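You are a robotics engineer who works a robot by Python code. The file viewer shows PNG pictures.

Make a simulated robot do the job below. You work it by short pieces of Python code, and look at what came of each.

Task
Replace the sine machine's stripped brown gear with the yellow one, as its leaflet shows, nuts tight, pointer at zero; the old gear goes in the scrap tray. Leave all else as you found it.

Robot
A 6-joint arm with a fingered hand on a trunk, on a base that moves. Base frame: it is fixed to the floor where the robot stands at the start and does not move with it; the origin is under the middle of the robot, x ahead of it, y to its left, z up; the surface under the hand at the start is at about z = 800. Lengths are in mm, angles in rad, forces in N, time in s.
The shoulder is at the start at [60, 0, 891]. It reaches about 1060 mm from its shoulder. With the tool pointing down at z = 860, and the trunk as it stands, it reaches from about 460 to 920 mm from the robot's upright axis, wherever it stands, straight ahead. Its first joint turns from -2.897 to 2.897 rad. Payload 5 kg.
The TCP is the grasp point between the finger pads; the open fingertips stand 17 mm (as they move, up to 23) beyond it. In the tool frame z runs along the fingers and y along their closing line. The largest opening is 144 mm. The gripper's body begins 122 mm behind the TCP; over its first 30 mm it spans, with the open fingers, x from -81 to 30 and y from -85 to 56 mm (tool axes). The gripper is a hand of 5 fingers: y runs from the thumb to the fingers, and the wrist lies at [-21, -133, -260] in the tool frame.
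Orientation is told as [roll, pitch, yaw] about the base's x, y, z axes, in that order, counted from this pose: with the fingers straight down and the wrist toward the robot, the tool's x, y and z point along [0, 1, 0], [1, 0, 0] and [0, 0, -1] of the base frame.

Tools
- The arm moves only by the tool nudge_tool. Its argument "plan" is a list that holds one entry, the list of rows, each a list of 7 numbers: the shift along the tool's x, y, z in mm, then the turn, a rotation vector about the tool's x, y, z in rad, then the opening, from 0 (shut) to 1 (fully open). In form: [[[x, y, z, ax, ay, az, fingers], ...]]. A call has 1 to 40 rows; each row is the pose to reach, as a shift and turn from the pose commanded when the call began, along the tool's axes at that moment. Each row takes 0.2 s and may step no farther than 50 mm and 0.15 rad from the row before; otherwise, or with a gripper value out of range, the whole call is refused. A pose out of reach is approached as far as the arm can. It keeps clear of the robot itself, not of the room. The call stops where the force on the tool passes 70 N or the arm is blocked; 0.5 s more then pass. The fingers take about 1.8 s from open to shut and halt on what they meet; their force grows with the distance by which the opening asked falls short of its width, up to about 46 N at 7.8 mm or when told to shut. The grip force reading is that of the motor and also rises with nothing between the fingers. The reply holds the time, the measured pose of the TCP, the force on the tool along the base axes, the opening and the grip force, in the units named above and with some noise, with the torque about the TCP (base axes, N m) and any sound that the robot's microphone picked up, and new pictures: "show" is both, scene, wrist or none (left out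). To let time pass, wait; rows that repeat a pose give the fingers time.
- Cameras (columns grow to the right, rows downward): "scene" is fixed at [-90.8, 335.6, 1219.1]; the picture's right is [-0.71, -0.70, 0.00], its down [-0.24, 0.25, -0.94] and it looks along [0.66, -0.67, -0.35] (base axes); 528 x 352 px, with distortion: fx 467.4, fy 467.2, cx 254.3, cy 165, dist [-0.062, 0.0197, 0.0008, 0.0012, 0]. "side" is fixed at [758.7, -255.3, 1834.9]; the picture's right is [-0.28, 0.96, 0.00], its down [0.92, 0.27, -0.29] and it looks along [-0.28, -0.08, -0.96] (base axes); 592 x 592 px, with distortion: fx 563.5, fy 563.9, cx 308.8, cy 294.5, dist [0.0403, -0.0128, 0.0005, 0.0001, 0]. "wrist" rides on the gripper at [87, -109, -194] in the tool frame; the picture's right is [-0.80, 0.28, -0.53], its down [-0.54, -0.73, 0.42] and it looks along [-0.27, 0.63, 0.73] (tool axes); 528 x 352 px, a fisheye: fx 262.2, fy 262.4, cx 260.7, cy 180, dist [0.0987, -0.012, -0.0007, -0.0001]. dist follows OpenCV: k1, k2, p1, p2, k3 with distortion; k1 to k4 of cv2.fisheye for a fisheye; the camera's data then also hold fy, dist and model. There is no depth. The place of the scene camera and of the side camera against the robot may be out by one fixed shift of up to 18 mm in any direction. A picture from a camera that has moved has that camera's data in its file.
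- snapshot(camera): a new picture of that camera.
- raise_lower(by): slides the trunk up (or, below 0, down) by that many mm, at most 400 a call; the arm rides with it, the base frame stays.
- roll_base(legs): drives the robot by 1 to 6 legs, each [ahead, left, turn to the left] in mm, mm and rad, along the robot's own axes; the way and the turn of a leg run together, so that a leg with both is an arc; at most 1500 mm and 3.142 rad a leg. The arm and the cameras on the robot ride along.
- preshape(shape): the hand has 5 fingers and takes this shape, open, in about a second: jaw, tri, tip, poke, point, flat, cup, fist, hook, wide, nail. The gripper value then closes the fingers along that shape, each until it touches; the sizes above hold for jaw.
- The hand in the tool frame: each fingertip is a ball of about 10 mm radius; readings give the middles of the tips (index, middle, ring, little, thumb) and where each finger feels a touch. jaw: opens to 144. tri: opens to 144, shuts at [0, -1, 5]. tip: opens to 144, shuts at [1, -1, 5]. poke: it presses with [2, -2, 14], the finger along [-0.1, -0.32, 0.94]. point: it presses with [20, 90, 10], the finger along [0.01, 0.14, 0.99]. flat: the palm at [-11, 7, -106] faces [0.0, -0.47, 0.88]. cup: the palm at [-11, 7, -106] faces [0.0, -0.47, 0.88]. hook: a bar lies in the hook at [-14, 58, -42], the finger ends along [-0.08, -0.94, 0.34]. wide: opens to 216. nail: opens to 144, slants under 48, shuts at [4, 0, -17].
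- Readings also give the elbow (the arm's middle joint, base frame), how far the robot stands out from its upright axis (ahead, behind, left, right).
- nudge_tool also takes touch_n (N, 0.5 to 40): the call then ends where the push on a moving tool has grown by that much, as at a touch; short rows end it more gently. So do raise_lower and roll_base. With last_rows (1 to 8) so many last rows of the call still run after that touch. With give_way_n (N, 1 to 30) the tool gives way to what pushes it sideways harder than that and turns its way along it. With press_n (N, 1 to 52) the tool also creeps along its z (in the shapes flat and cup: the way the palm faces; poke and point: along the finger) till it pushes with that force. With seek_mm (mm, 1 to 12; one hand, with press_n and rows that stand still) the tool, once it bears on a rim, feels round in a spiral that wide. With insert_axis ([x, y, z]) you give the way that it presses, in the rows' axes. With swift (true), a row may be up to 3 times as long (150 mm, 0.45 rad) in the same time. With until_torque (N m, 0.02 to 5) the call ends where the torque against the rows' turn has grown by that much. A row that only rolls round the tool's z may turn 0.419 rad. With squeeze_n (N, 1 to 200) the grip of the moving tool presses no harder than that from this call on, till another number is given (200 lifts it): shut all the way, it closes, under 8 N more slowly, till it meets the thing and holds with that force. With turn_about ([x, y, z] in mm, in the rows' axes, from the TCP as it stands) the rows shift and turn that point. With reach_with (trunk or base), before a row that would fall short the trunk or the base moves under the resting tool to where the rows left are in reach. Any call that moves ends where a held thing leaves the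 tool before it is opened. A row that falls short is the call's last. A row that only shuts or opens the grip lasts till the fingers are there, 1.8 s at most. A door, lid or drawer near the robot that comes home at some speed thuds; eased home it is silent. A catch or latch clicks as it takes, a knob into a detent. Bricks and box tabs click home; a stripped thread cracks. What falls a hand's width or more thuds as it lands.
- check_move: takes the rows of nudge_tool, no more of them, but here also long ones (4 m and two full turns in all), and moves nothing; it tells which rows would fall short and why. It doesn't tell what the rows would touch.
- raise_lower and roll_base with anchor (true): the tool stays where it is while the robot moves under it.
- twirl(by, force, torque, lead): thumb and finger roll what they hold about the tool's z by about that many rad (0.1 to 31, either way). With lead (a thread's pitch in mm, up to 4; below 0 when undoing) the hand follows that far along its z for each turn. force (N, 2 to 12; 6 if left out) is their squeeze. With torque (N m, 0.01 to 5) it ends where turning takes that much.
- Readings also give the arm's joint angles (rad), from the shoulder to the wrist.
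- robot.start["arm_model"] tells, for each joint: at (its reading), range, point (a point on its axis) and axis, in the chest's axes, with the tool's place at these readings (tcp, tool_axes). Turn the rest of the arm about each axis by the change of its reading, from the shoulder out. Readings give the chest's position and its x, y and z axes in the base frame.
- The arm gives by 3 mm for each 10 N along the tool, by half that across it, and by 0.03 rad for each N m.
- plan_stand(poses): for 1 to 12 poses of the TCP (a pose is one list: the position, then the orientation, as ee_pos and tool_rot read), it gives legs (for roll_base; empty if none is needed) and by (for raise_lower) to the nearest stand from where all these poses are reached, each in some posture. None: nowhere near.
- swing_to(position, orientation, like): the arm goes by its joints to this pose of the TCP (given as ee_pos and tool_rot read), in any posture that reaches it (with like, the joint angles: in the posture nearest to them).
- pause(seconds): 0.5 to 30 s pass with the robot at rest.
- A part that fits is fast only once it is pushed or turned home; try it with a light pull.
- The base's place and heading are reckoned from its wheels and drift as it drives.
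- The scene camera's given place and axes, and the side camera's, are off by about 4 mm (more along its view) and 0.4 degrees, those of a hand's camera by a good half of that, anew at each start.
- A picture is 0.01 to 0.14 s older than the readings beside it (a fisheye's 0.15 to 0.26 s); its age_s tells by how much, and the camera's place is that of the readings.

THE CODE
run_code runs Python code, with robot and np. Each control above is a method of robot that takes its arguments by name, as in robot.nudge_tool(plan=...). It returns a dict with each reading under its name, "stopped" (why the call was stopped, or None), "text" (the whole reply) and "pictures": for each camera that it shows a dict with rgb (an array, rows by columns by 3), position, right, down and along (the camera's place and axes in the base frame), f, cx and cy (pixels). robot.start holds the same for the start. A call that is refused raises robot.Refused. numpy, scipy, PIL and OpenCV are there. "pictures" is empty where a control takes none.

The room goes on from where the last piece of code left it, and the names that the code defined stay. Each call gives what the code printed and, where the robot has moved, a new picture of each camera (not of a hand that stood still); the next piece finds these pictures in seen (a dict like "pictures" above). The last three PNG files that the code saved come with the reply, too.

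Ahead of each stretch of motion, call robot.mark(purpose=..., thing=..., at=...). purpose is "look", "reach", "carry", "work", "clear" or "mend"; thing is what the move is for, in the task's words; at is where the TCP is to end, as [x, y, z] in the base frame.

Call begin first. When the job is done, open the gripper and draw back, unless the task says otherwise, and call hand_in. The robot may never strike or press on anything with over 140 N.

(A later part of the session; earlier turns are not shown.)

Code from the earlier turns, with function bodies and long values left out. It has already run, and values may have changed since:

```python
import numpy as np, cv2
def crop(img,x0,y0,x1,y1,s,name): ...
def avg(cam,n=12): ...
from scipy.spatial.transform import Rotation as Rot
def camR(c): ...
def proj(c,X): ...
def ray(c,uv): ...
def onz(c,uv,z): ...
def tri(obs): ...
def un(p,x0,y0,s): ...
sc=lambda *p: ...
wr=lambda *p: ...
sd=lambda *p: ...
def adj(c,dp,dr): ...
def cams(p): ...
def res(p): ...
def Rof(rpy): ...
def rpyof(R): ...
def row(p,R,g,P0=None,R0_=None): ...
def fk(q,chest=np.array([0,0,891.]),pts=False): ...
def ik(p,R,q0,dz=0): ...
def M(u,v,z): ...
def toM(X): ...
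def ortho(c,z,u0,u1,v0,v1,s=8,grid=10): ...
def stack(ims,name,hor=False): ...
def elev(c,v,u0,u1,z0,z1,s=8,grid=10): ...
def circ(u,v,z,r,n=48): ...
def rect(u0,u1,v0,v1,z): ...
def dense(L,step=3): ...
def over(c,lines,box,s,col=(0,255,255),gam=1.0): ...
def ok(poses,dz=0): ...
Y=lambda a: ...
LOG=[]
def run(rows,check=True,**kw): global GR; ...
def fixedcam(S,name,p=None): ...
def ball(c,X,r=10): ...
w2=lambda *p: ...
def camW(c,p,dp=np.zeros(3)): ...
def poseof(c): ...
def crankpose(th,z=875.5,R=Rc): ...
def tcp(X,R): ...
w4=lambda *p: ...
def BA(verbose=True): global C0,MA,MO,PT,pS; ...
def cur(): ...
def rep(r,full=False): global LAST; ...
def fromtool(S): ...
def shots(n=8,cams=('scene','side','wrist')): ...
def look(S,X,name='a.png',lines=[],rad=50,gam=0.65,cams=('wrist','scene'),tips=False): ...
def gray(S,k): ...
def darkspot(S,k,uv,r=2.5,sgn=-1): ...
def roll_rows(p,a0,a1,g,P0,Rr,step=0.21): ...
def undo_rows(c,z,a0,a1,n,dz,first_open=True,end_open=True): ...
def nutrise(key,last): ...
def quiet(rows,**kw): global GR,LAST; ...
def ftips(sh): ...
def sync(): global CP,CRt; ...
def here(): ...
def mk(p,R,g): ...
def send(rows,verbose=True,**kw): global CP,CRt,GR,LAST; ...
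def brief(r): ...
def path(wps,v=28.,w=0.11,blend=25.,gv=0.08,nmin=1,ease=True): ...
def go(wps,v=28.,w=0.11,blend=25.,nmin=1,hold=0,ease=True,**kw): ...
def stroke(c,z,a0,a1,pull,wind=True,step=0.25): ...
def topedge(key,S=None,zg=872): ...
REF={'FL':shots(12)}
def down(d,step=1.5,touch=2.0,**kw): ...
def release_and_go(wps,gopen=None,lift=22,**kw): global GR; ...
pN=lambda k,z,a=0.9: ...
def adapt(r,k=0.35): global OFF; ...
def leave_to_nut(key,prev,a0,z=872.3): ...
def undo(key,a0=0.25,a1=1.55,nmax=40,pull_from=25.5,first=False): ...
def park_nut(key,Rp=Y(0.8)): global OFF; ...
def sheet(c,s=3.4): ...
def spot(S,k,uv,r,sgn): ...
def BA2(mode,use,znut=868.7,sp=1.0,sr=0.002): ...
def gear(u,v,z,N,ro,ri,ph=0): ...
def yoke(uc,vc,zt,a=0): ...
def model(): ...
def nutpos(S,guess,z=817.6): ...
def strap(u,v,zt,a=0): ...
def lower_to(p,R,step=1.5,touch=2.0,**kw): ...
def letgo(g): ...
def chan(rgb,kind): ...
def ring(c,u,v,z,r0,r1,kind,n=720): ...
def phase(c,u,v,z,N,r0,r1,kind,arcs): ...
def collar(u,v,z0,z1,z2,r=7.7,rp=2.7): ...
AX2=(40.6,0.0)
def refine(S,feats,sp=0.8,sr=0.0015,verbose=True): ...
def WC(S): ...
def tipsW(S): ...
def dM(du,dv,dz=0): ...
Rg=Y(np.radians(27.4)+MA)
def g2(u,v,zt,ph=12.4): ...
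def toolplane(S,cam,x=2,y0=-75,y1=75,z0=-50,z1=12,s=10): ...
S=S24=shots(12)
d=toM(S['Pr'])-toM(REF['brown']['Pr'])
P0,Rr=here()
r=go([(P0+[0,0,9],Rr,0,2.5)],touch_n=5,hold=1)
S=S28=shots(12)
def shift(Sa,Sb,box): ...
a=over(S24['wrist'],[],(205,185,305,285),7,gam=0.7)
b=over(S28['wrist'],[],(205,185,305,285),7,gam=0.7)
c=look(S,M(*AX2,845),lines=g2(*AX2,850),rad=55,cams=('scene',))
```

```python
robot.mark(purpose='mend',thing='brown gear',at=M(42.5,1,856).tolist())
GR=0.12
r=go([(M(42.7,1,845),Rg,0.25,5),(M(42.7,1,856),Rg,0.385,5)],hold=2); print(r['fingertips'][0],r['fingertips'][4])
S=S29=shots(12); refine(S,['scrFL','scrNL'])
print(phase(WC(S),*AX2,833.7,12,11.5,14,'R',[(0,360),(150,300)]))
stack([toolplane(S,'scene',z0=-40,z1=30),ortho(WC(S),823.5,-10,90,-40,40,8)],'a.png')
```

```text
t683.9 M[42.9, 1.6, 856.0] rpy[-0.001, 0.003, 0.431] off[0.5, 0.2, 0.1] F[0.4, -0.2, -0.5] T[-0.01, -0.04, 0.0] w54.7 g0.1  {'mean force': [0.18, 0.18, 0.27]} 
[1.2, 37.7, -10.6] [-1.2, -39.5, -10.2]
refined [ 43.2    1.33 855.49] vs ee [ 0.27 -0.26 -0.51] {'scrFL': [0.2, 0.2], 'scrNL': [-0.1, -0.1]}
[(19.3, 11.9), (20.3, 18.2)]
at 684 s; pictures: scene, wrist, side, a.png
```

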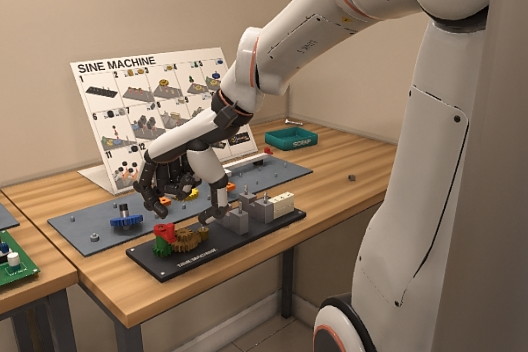

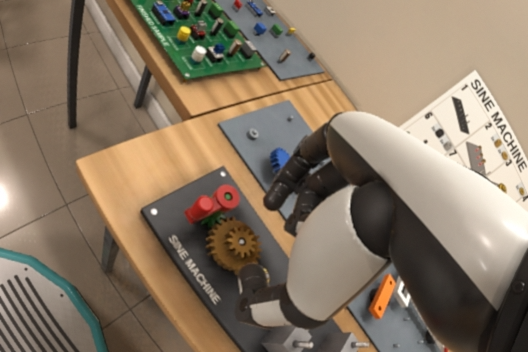

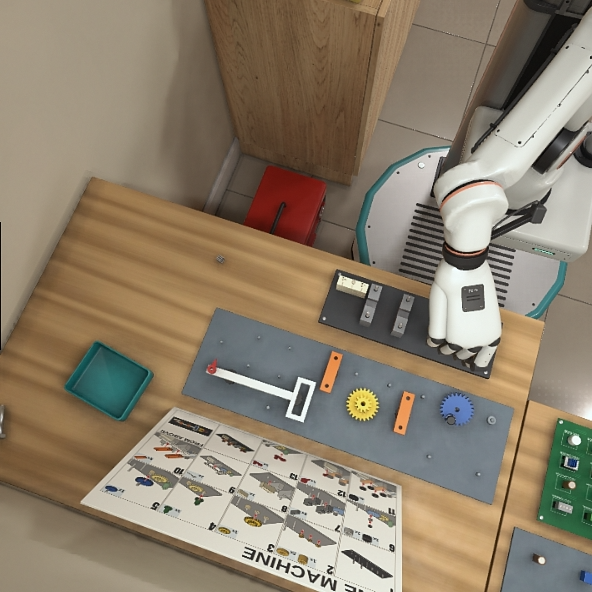

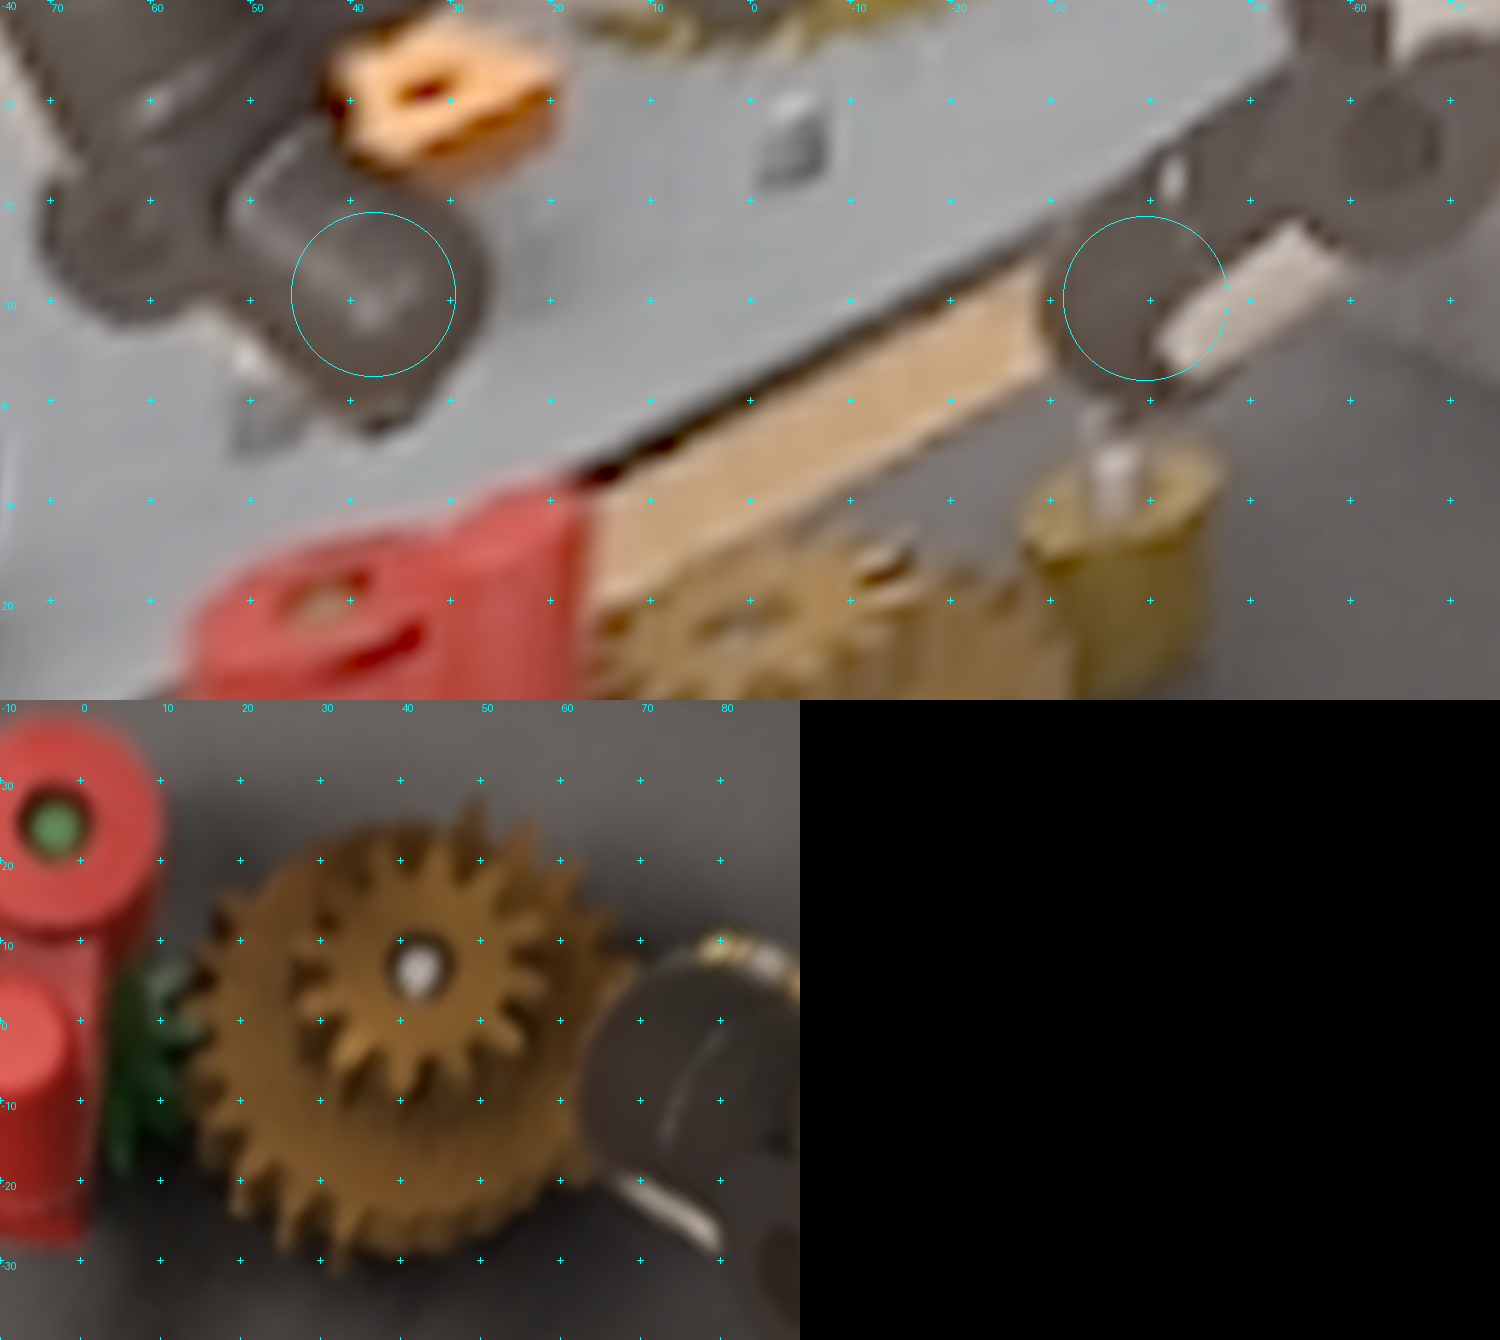

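```python
import inspect
S=shots(4)
from PIL import Image
for k in ('scene','side','wrist'):
    im=Image.fromarray(np.asarray(S[k]['rgb']).astype(np.uint8)); im=im.resize((im.width*2,im.height*2),Image.LANCZOS); im.save(f'/tmp/n_{k}.png')
print(S.keys())
```

```text
dict_keys(['scene', 'side', 'wrist', 'P', 'R', 'tips'])
at 684 s; pictures: n_scene.png, n_side.png, n_wrist.png
```

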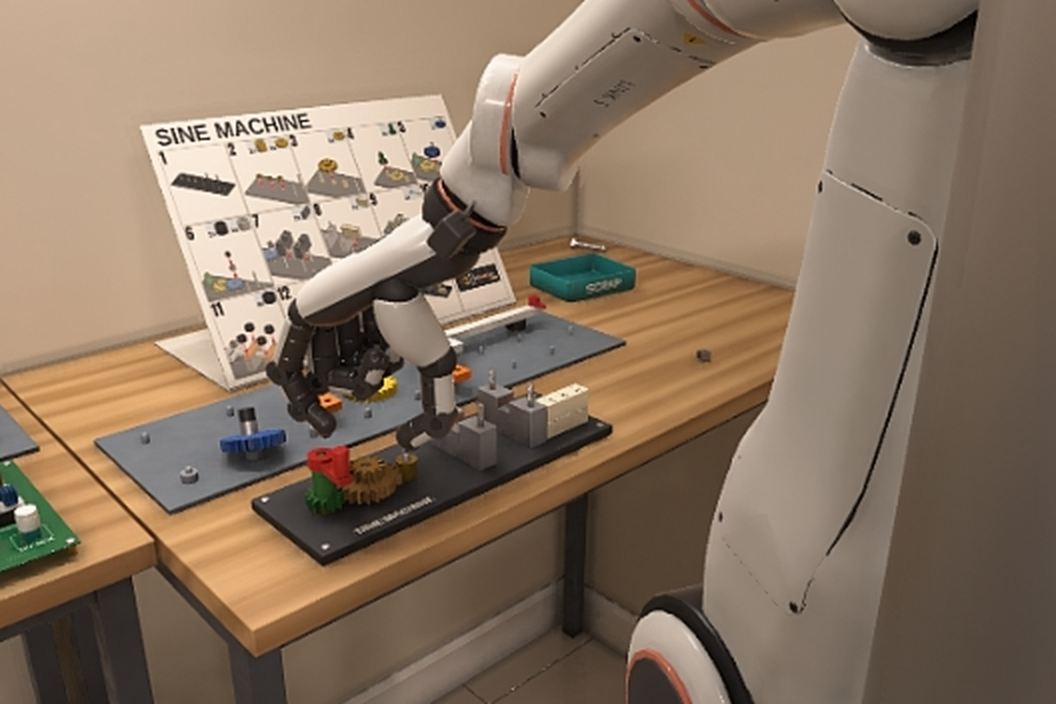

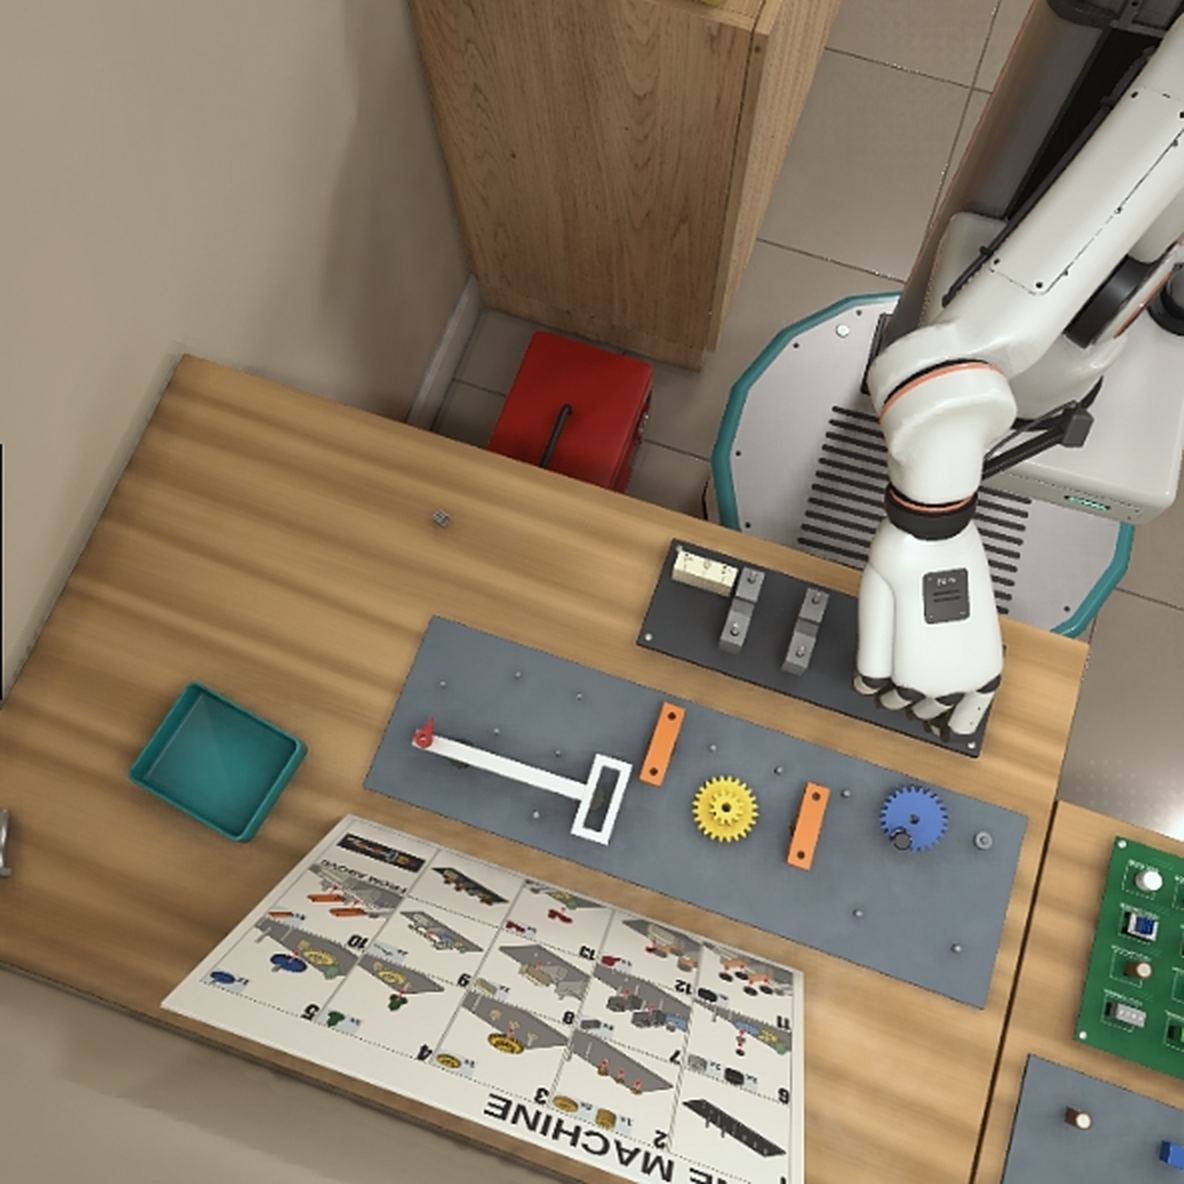

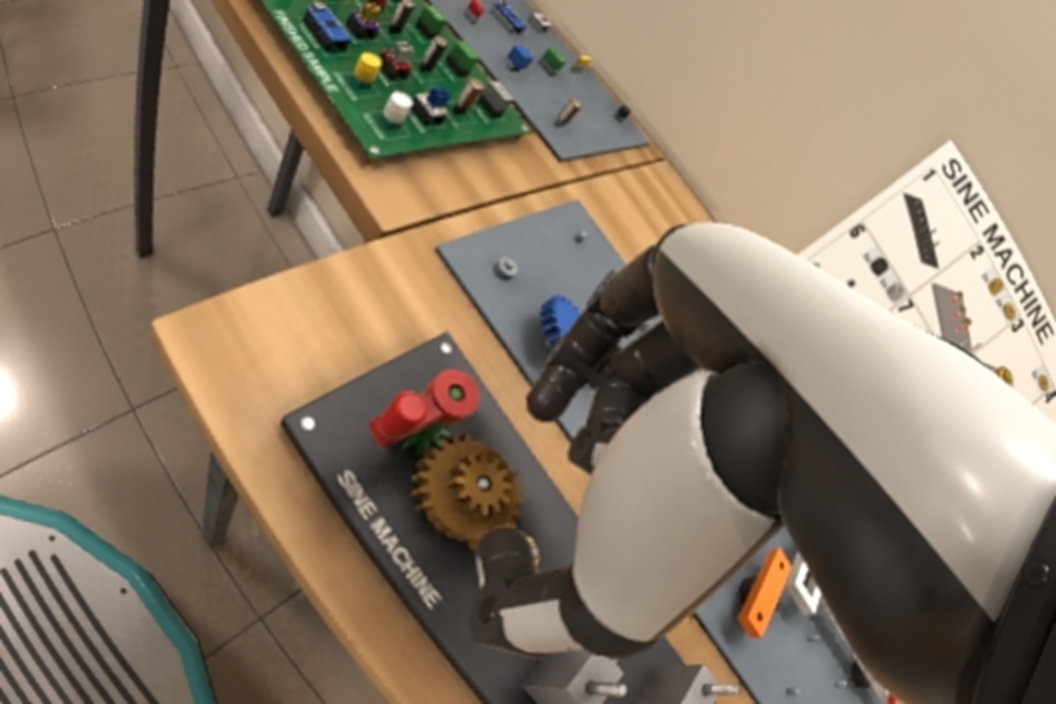

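```python
refine(S,['scrFL','scrNL','axle2'])
c=WC(S)
a=ortho(c,823.8,0,85,-42,42,s=9); b=ortho(fixedcam(S,'scene'),823.8,0,85,-42,42,s=9)
stack([a,b],'a.png',True)
# fingertip table in tool frame
T=[]
for L in LOG:
    if 'fingertips' in L:
        P=np.array(L['ee_pos']);R=Rof(L['tool_rot']); t=(np.array(L['fingertips'])-P)@R
        T.append((L.get('t',L.get('time')),t[0],t[4],L))
print([k for k in LOG[-1].keys()])
for t,i,th,L in T:
    w=i[1]-th[1]
    if w>52 or i[2]<-5: print(round(t,0) if t else t,i.round(1),th.round(1),round(w,1),L.get('gripper_width',L.get('opening')))
```

```text
refined [ 42.99   1.48 855.13] vs ee [ 0.06 -0.1  -0.87] {'scrFL': [0.3, 0.3], 'scrNL': [-0.0, 0.0], 'axle2': [-0.2, -0.2]}
['stopped', 'text', 'clock', 'ee_pos', 'tool_rot', 'contact_force', 'mean force', 'wrist_torque', 'width', 'gripper_force', 'shape', 'fingertips', 'joint angles', 'elbow', "joints allow a turn about the tool's z of", 'trunk travel left (down, up)', 'robot x, y, heading', 'stands out', 'chest position', 'chest axes', 'CP', 'CR']
at 684 s; pictures: a.png
```

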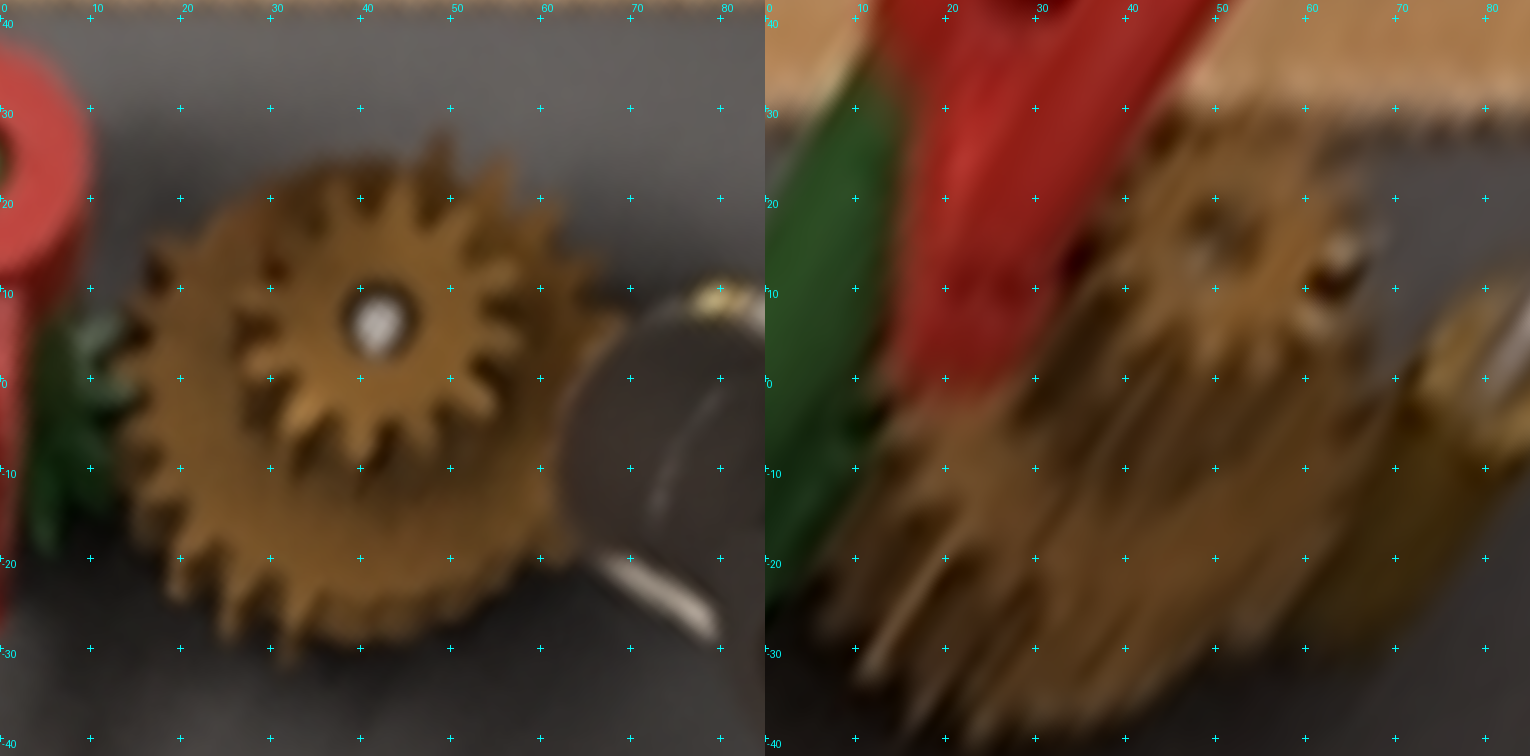

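```python
print(LOG[-1]['fingertips'],LOG[-1]['shape'])
for L in LOG:
    t=np.array(L['fingertips'])
    if abs(t).max()>300:
        P=np.array(L['ee_pos']);R=Rof(L['tool_rot']); t=(t-P)@R
    if L['width']>38 or L['shape']=='nail': print(round(L['clock']),L['shape'],L['width'],t[0].round(1),t[4].round(1),L['gripper_force'])
print(LOG[-1]['text'])
```

```text
[[1.2, 37.7, -10.6], [-12.3, -4.7, -66.7], [-34.6, -10.4, -78.8], [-51.2, -11.7, -88.7], [-1.2, -39.5, -10.2]] nail
1 tip 140.0 [ 1.5 75.9  5.9] [  0.  -82.7   4.1] 0.0
582 tip 83.3 [-0.2 50.7  6.2] [  0.8 -53.7   5. ] 0.1
584 tip 83.7 [-0.2 50.7  6.2] [  0.8 -53.7   5. ] 0.0
585 tip 64.9 [-0.3 41.7  4.7] [ -0.2 -46.    4.5] 10.1
590 tip 63.9 [ 0.4 42.4  5.9] [ -0.2 -46.    4.5] 10.0
592 tip 64.4 [ 0.8 41.5  6.3] [ -0.6 -46.8   5.2] 10.3
592 tip 65.8 [ 0.  41.3  5.9] [ -0.1 -46.7   4.4] 2.9
594 tip 84.0 [ 0.3 51.7  6.1] [  0.2 -53.6   4.2] 0.0
597 tip 84.0 [ 0.3 51.7  6.1] [  0.2 -53.6   4.2] 0.0
598 tip 84.0 [ 0.3 51.7  6.1] [  0.2 -53.6   4.2] 0.1
600 tip 64.5 [-0.5 40.8  6.1] [ -0.1 -46.2   3.5] 10.1
604 tip 64.7 [-0.5 41.1  6. ] [ -0.1 -46.2   3.5] 9.8
606 tip 64.7 [-0.6 41.2  5.9] [ -0.1 -46.2   3.5] 10.5
606 tip 65.9 [-0.3 41.7  5.6] [ -0.6 -47.1   3.7] 3.3
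608 tip 82.7 [ 0.4 51.4  6.1] [ -0.1 -53.7   4.5] 0.0
641 tip 65.7 [-0.4 43.   5.9] [  0.  -44.8   4.1] 0.0
642 tip 65.7 [-0.4 43.   5.9] [  0.  -44.8   4.1] 0.0
644 tip 51.7 [ 0.6 34.1  5.8] [  0.8 -39.2   4.3] 10.6
646 tip 50.1 [ 0.6 34.1  5.8] [  0.5 -37.8   5.2] 10.2
650 tip 50.1 [ 0.6 34.1  5.8] [  0.2 -38.4   4.3] 9.9
652 tip 50.5 [ 0.6 34.1  5.8] [  1.  -38.7   5.5] 10.3
652 tip 51.2 [ 0.  35.5  5.5] [  0.4 -38.5   4.3] 3.0
654 tip 66.5 [-0.3 44.1  6.4] [  0.9 -45.    5. ] 0.1
658 tip 38.3 [-0.4 28.9  5.8] [  0.4 -30.6   4.5] 0.1
659 tip 38.3 [-0.4 28.9  5.8] [  0.4 -30.6   4.5] 0.0
668 nail 41.3 [  2.1  31.4 -15.7] [  1.9 -31.5 -17.9] 0.0
670 nail 41.3 [  2.1  31.4 -15.7] [  1.9 -31.5 -17.9] 0.1
672 nail 41.3 [  2.1  31.4 -15.7] [  1.9 -31.5 -17.9] 0.1
673 nail 40.2 [  1.5  30.4 -15.4] [  2.1 -32.  -17.2] 4.6
675 nail 36.9 [  2.8  29.2 -15.7] [  2.1 -29.8 -17.6] 0.1
676 nail 35.8 [  3.2  28.5 -16. ] [  2.6 -28.8 -18.3] 0.1
677 nail 32.6 [  3.1  26.3 -17.1] [  2.  -24.9 -19.4] 5.3
678 nail 25.7 [  2.7  22.8 -16.1] [  3.6 -24.3 -17.7] 3.6
680 nail 23.8 [  2.7  22.3 -16. ] [  3.  -21.7 -18.4] 3.5
681 nail 17.1 [  4.9  16.8 -17.1] [  3.6 -17.1 -19.1] 5.3
684 nail 54.7 [  1.2  37.7 -10.6] [ -1.2 -39.5 -10.2] 0.1
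clock: 683.9
ee_pos: [468.2, -67.2, 856.0]
tool_rot: [-0.001, 0.003, 0.431]
contact_force: [0.4, -0.2, -0.5]
mean force: [0.18, 0.18, 0.27]
wrist_torque: [-0.01, -0.04, 0.0]
width: 54.7
gripper_force: 0.1
shape: nail
fingertips: [[1.2, 37.7, -10.6], [-12.3, -4.7, -66.7], [-34.6, -10.4, -78.8], [-51.2, -11.7, -88.7], [-1.2, -39.5, -10.2]]
joint angles: [0.449, -0.291, 0.0, 2.265, 0.407, 0.983, -1.515]
elbow: [1.7, 28.7, 1241.1]
joints allow a turn about the tool's z of: [0.349, -1.396]
trunk travel left (down, up): [-300.0, 290.0]
robot x, y, heading: [-1.4, -1.3, 0.001]
stands out: [551.0, 319.0, 319.0, 319.0]
chest position: [0.0, 0.4, 892.0]
chest axes: [[1.0, 0.0, -0.0003], [0.0, 1.0, -0.0002], [0.0003, 0.0002, 1.0]]
at 684 s; pictures: none, as the robot has not moved
```

```python
robot.mark(purpose='reach',thing='brown gear',at=M(42.1,1.6,806).round(1).tolist())
r=go([(M(42.1,1.6,818),Rg,0.385)],v=12,verbose=False); print(brief(r))
r=lower_to(M(42.1,1.6,810.5),Rg,step=1.5,touch=2.0)
S=shots(4); refine(S,['scrFL','scrNL','axle2'])
look(S,M(40.6,0,820),'a.png',[],rad=55,tips=True)
```

```text
t685.6 M[43.4, 1.7, 816.1] rpy[-0.001, 0.004, 0.431] off[-0.1, -0.8, -1.8] F[0.1, 0.0, 0.1] T[0.0, 0.02, 0.01] w55.1 g0.0   
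t687.2 M[41.7, 2.8, 813.0] rpy[-0.001, 0.004, 0.431] off[1.3, 1.0, 0.3] F[-0.9, -0.3, 0.2] T[0.0, 0.01, -0.01] w55.1 g0.1   stopped in row 5: the force on the tool changed by as much as was asked; the commanded pos
refined [ 42.39   2.03 812.98] vs ee [ 0.72 -0.8  -0.02] {'scrFL': [0.3, 0.1], 'scrNL': [-0.2, -0.0]}
at 687 s; pictures: scene, wrist, side, a.png
```

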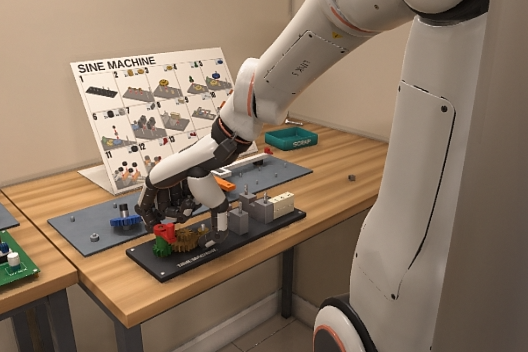

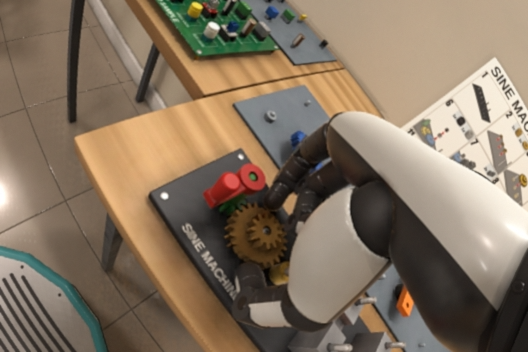

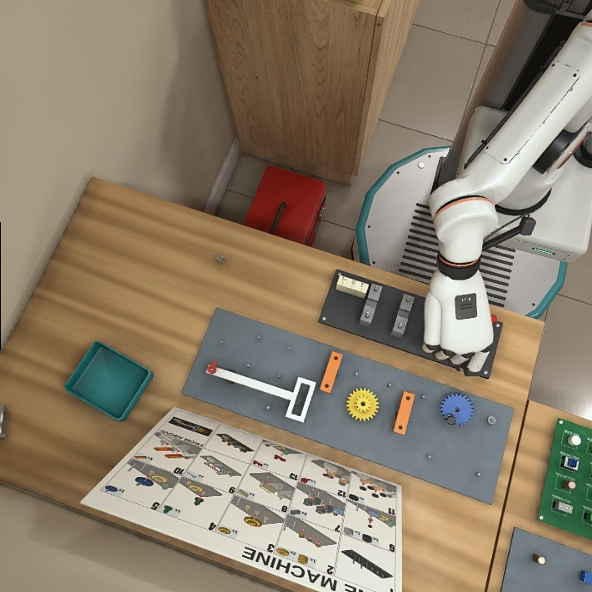

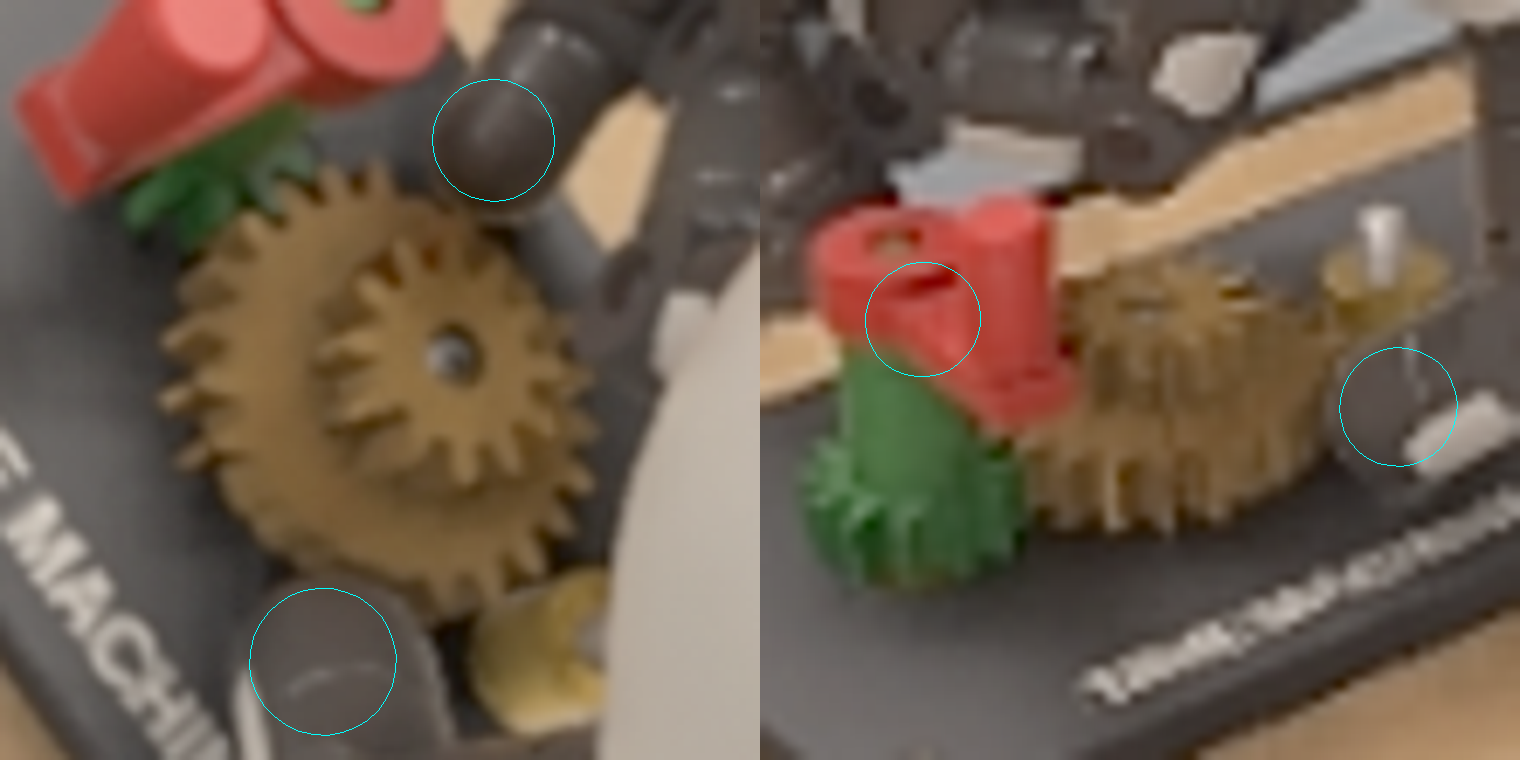

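```python
P0,Rr=here(); print(toM(P0))
p0=M(42.1,1.9,813.0)
rows=[mk(p0+[0,0,dz],Rg,w/142.) for w,dz in [(53.3,-1.0),(51.8,-2.4),(50.3,-3.9),(48.8,-5.4),(47.3,-6.8),(45.5,-7.3)]]
rows+=[mk(p0+[0,0,-7.3],Rg,0.)]
r=send(rows,squeeze_n=7); print(r['fingertips'][0],r['fingertips'][4]); print(r['text'][-200:])
S=shots(4); refine(S,['scrFL','scrNL','axle2'])
look(S,M(40.6,0,820),'a.png',[],rad=55,tips=True)
```

```text
[ 42.21   1.5  812.85]
t689.3 M[42.4, 2.6, 806.2] rpy[-0.001, 0.004, 0.431] off[0.5, 0.2, 0.6] F[-0.3, -2.2, -0.8] T[0.02, -0.03, 0.02] w45.9 g7.3 [[3.2, 23.6, -16.5], [3.1, -25.4, -15.4]]  
[2.0, 31.0, -16.8] [1.6, -34.4, -16.3]
290.0]
robot x, y, heading: [-1.4, -1.3, 0.001]
stands out: [551.0, 319.0, 319.0, 319.0]
chest position: [0.1, 0.3, 891.9]
chest axes: [[1.0, 0.0, -0.0003], [0.0, 1.0, -0.0001], [0.0003, 0.0001, 1.0]]
refined [ 42.64   2.13 806.49] vs ee [ 0.25 -0.43  0.29] {'scrFL': [0.1, 0.3], 'scrNL': [-0.5, 0.0], 'axle2': [0.4, -0.2]}
at 689 s; pictures: scene, wrist, side, a.png
```

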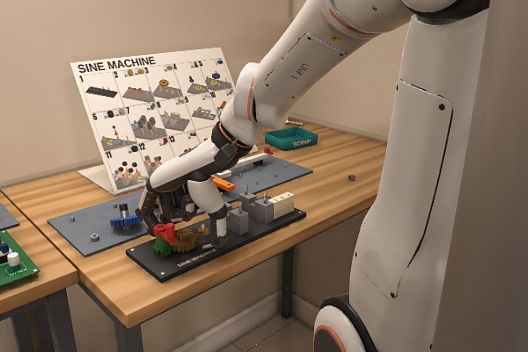

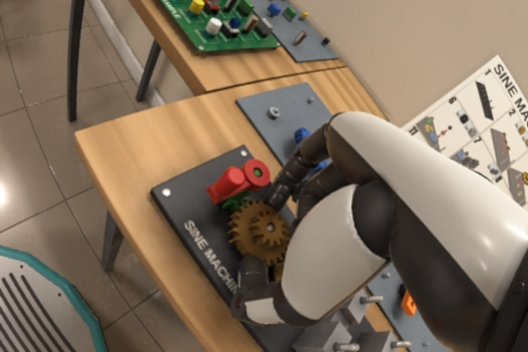

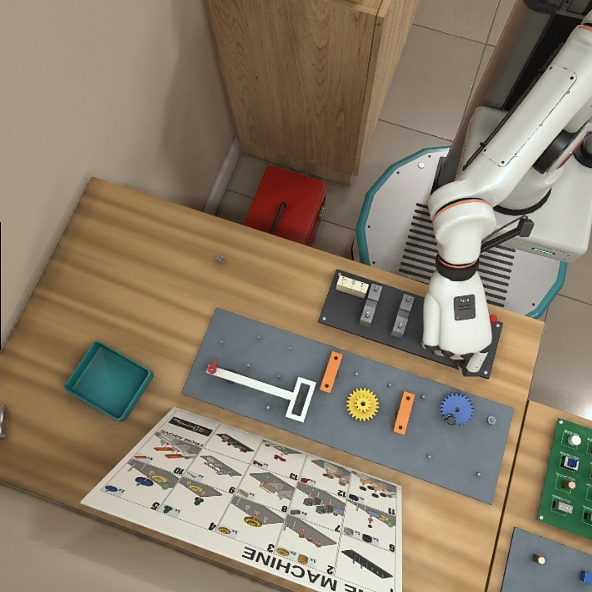

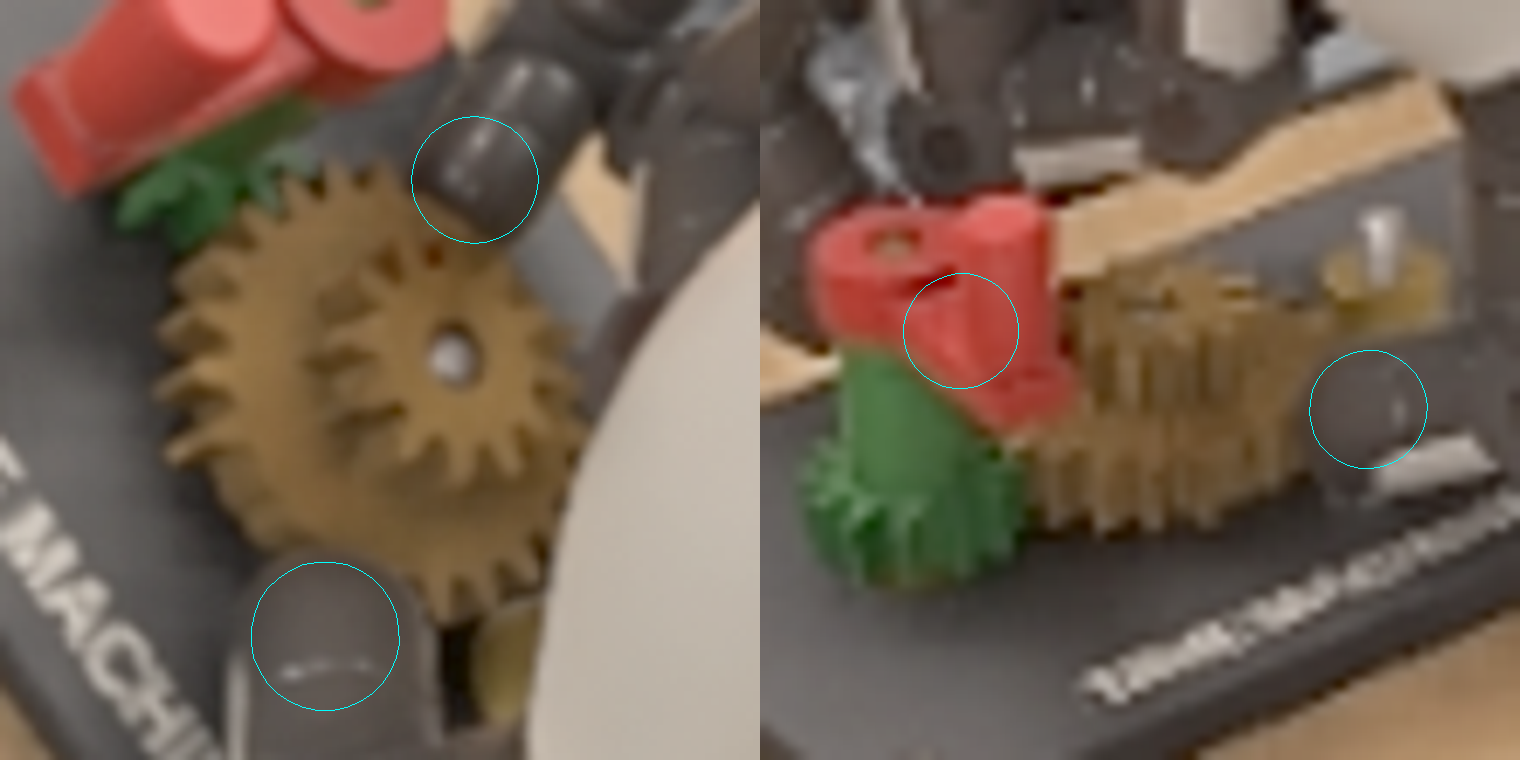

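```python
P0,Rr=here()
robot.mark(purpose='carry',thing='brown gear',at=[705,-620,850])
p=P0+dM(0.3,0,0)
r=send([mk(p+[0,0,d],Rr,0) for d in (1.5,4,7,10,13,16,19,21.5,23,23,23,23)],touch_n=6); print(r['fingertips'][0],r['fingertips'][4])
S=shots(3); refine(S,['scrFL','scrNL'])
look(S,M(40.6,0,840),'a.png',[],rad=55,tips=True)
```

```text
t691.8 M[43.3, 2.3, 829.8] rpy[-0.001, 0.003, 0.431] off[0.3, -0.4, 1.2] F[0.1, -0.1, -1.0] T[-0.02, 0.01, 0.05] w42.1 g6.8 [[2.3, 23.8, -15.9], [2.9, -25.6, -17.3]] {'mean force': [-0.07, -0.1, -0.45]} 
[2.0, 31.6, -15.8] [1.7, -33.7, -18.5]
refined [ 43.21   1.48 829.53] vs ee [-0.09 -0.83 -0.27] {'scrFL': [0.2, 0.1], 'scrNL': [-0.2, -0.1]}
at 692 s; pictures: scene, wrist, side, a.png
```

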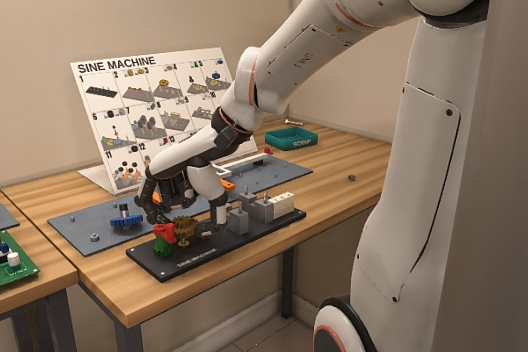

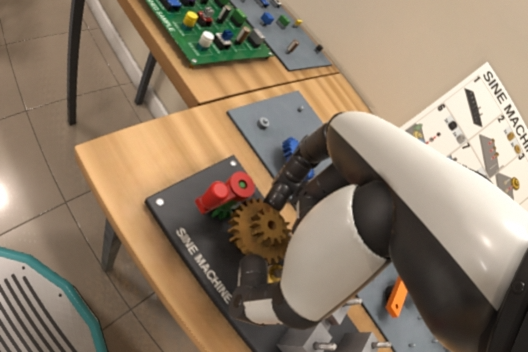

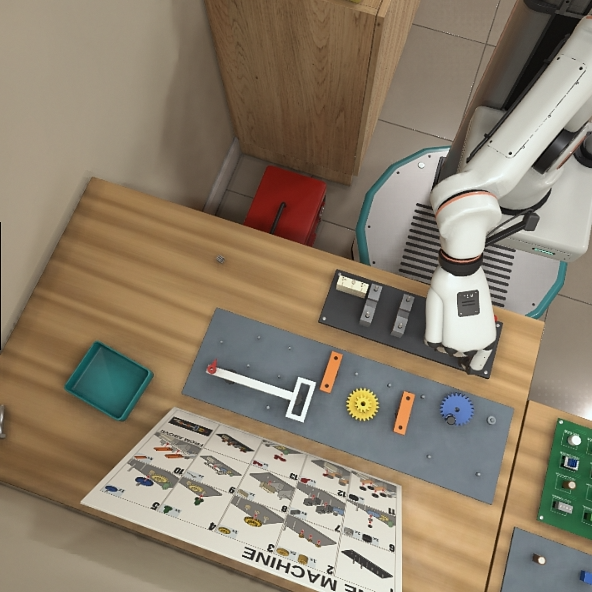

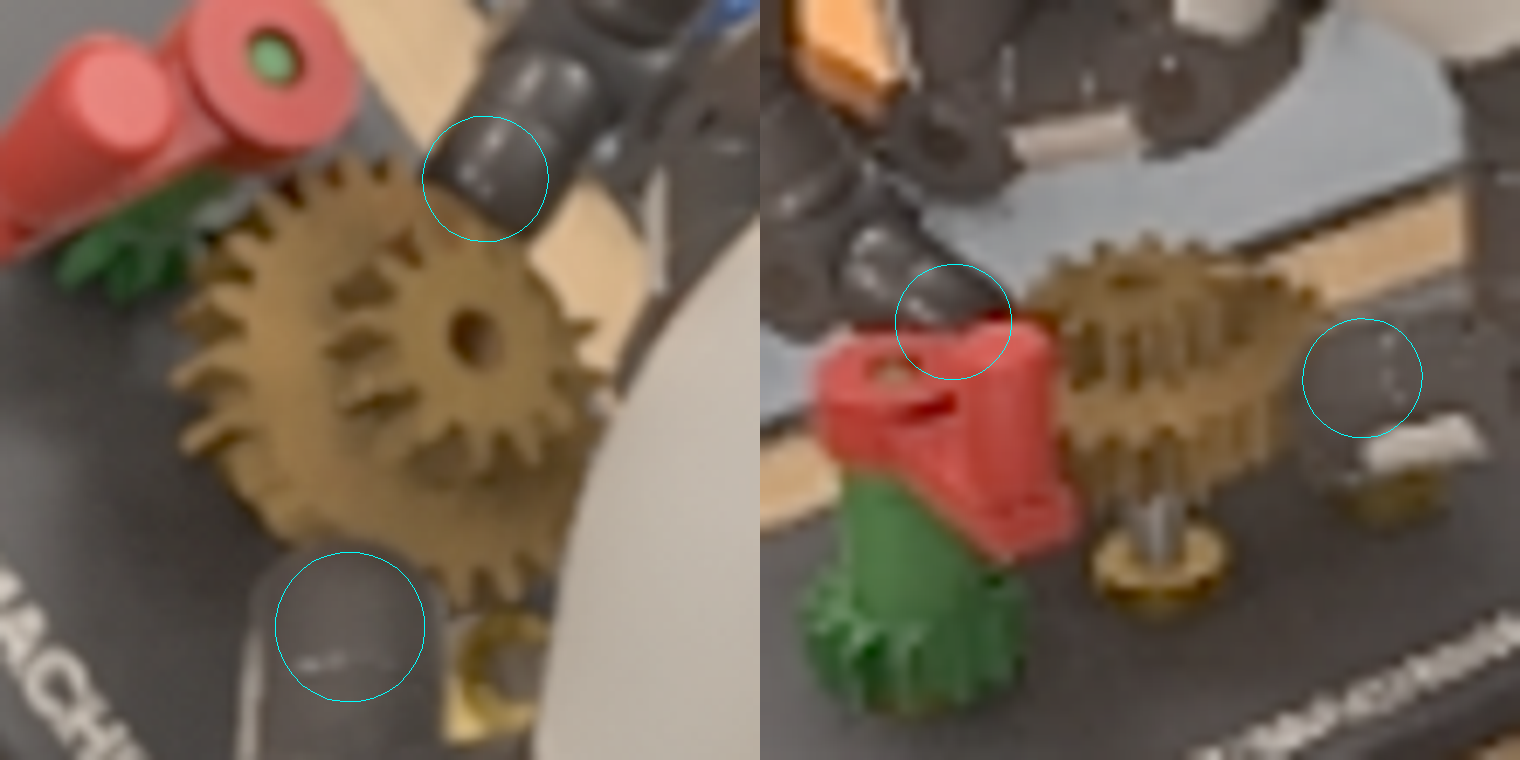

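```python
cs=fixedcam(S,'side'); cc=fixedcam(S,'scene')
tr=np.array([[660,-680,822],[687,-565,822],[776,-588,822],[749,-705,822],[660,-680,822]],float)
look(S,np.array([718,-634,815.]),'a.png',[tr],rad=90,cams=('side','scene'))
d=np.array([640,-620,0.]); d/=np.linalg.norm(d)
def Rl(yaw,lean): return Rot.from_rotvec(np.cross(d,[0,0,1.])*lean).as_matrix()@Y(yaw)
P0,Rr=here()
for yaw in (-1.6,-1.4,-1.2,-1.0,-0.8,-0.6):
    out=[]
    for lean in (0,0.1,0.2,0.3,0.4):
        R=Rl(yaw,lean); p=np.array([712,-632,805.])
        rows=[mk(M(80,15,890),Rr,0),mk(np.array([570,-450,890.]),Rl((yaw+0.43)/2-0.2,lean/2),0),mk(p+[0,0,50],R,0),mk(p,R,0)]
        t=robot.check_move(plan=[rows])['text']
        out.append('ok' if 'every row' in t else '--')
    print(yaw,out)
print(t[:600])
```

```text
-1.6 ['--', '--', '--', 'ok', 'ok']
-1.4 ['--', '--', 'ok', 'ok', 'ok']
-1.2 ['--', '--', 'ok', 'ok', 'ok']
-1.0 ['--', '--', 'ok', 'ok', 'ok']
-0.8 ['--', '--', 'ok', 'ok', 'ok']
-0.6 ['--', '--', 'ok', 'ok', 'ok']
every row is in reach
fingertips at the last pose, as now bent (base frame): [[733.0, -643.0, 832.0], [679.0, -618.0, 881.0], [660.0, -634.0, 891.0], [647.0, -645.0, 897.0], [682.0, -609.0, 808.0]]
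at 692 s; pictures: scene, wrist, side, a.png
```

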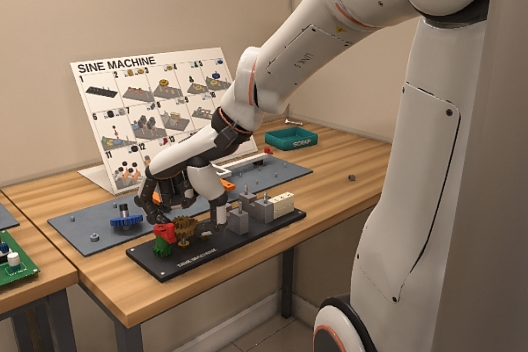

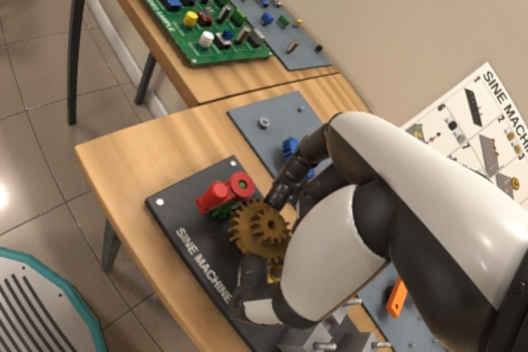

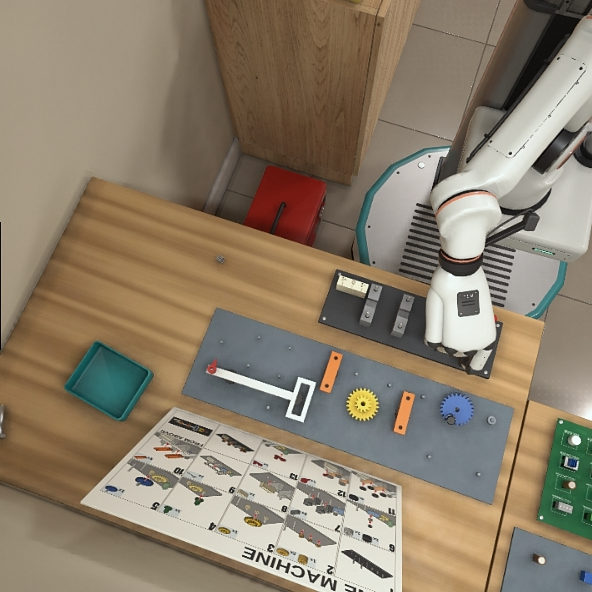

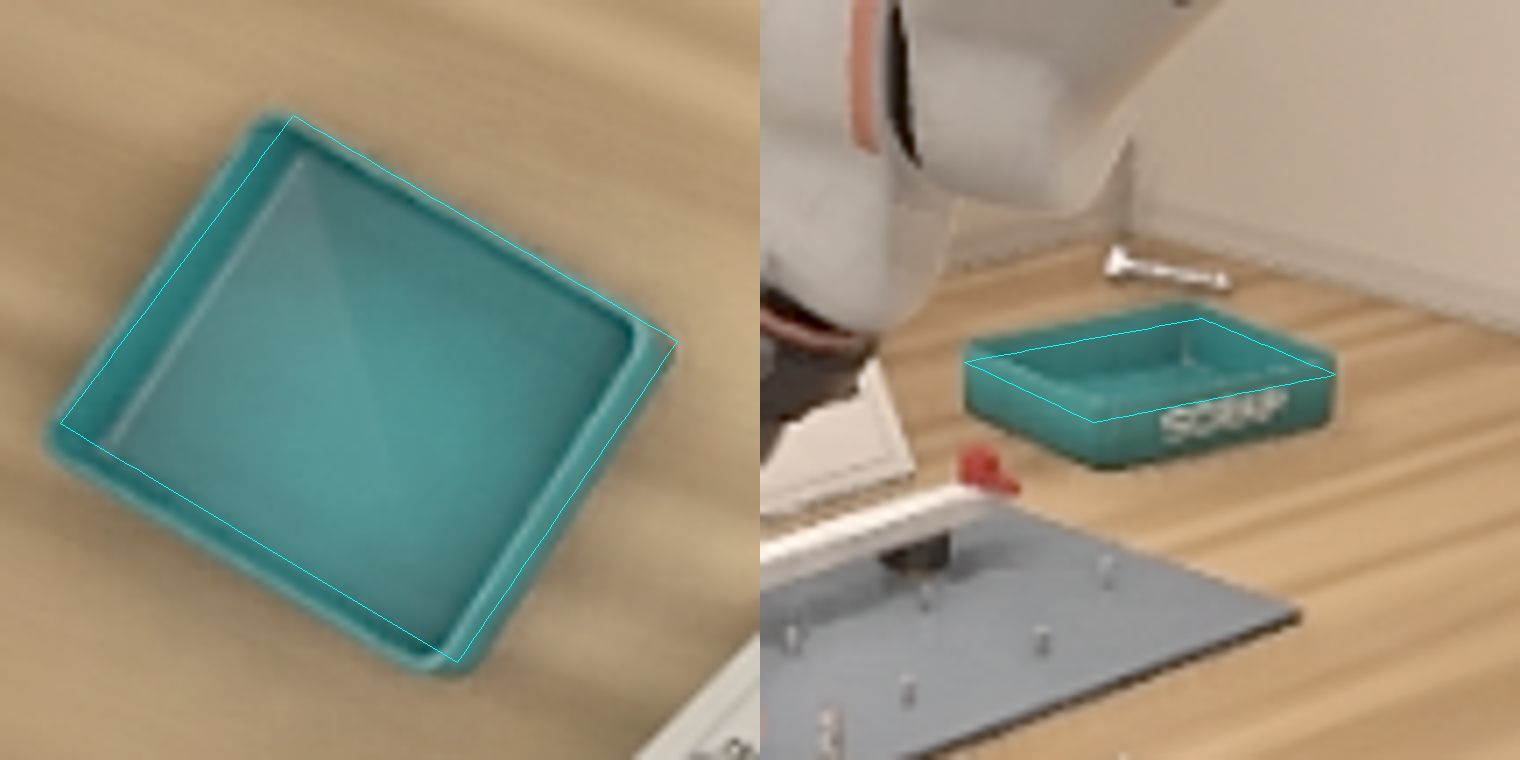

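```python
Rt=Rl(-1.15,0.21); pt=np.array([720,-636,848.])
P0,Rr=here()
r=go([(P0+dM(3,0,4),Rr,0,4),(M(56,6,858),Rr,0,14),(M(95,25,895),Y(0.36),0,25),(np.array([560,-430,900.]),Rl(-0.45,0.05),0),(pt+[-10,10,30],Rt,0),(pt,Rt,0,15)],v=34,w=0.1,hold=1)
print(r['fingertips'][0],r['fingertips'][4])
S=shots(3)
tr=np.array([[660,-682,830],[687,-565,830],[780,-588,830],[753,-706,830],[660,-682,830]],float)
look(S,np.array([718,-634,830.]),'a.png',[tr],rad=100,cams=('wrist','scene','side'),tips=True)
```

```text
t697.9 M[601.8, 280.4, 847.0] rpy[0.083, -0.192, -1.161] off[1.6, -1.5, -0.9] F[0.0, -0.1, 0.7] T[-0.01, 0.0, -0.01] w42.6 g7.0 [[2.9, 24.2, -16.2], [2.5, -24.3, -16.8]]  
[2.7, 31.1, -15.8] [1.0, -33.7, -17.1]
at 698 s; pictures: scene, wrist, side, a.png
```

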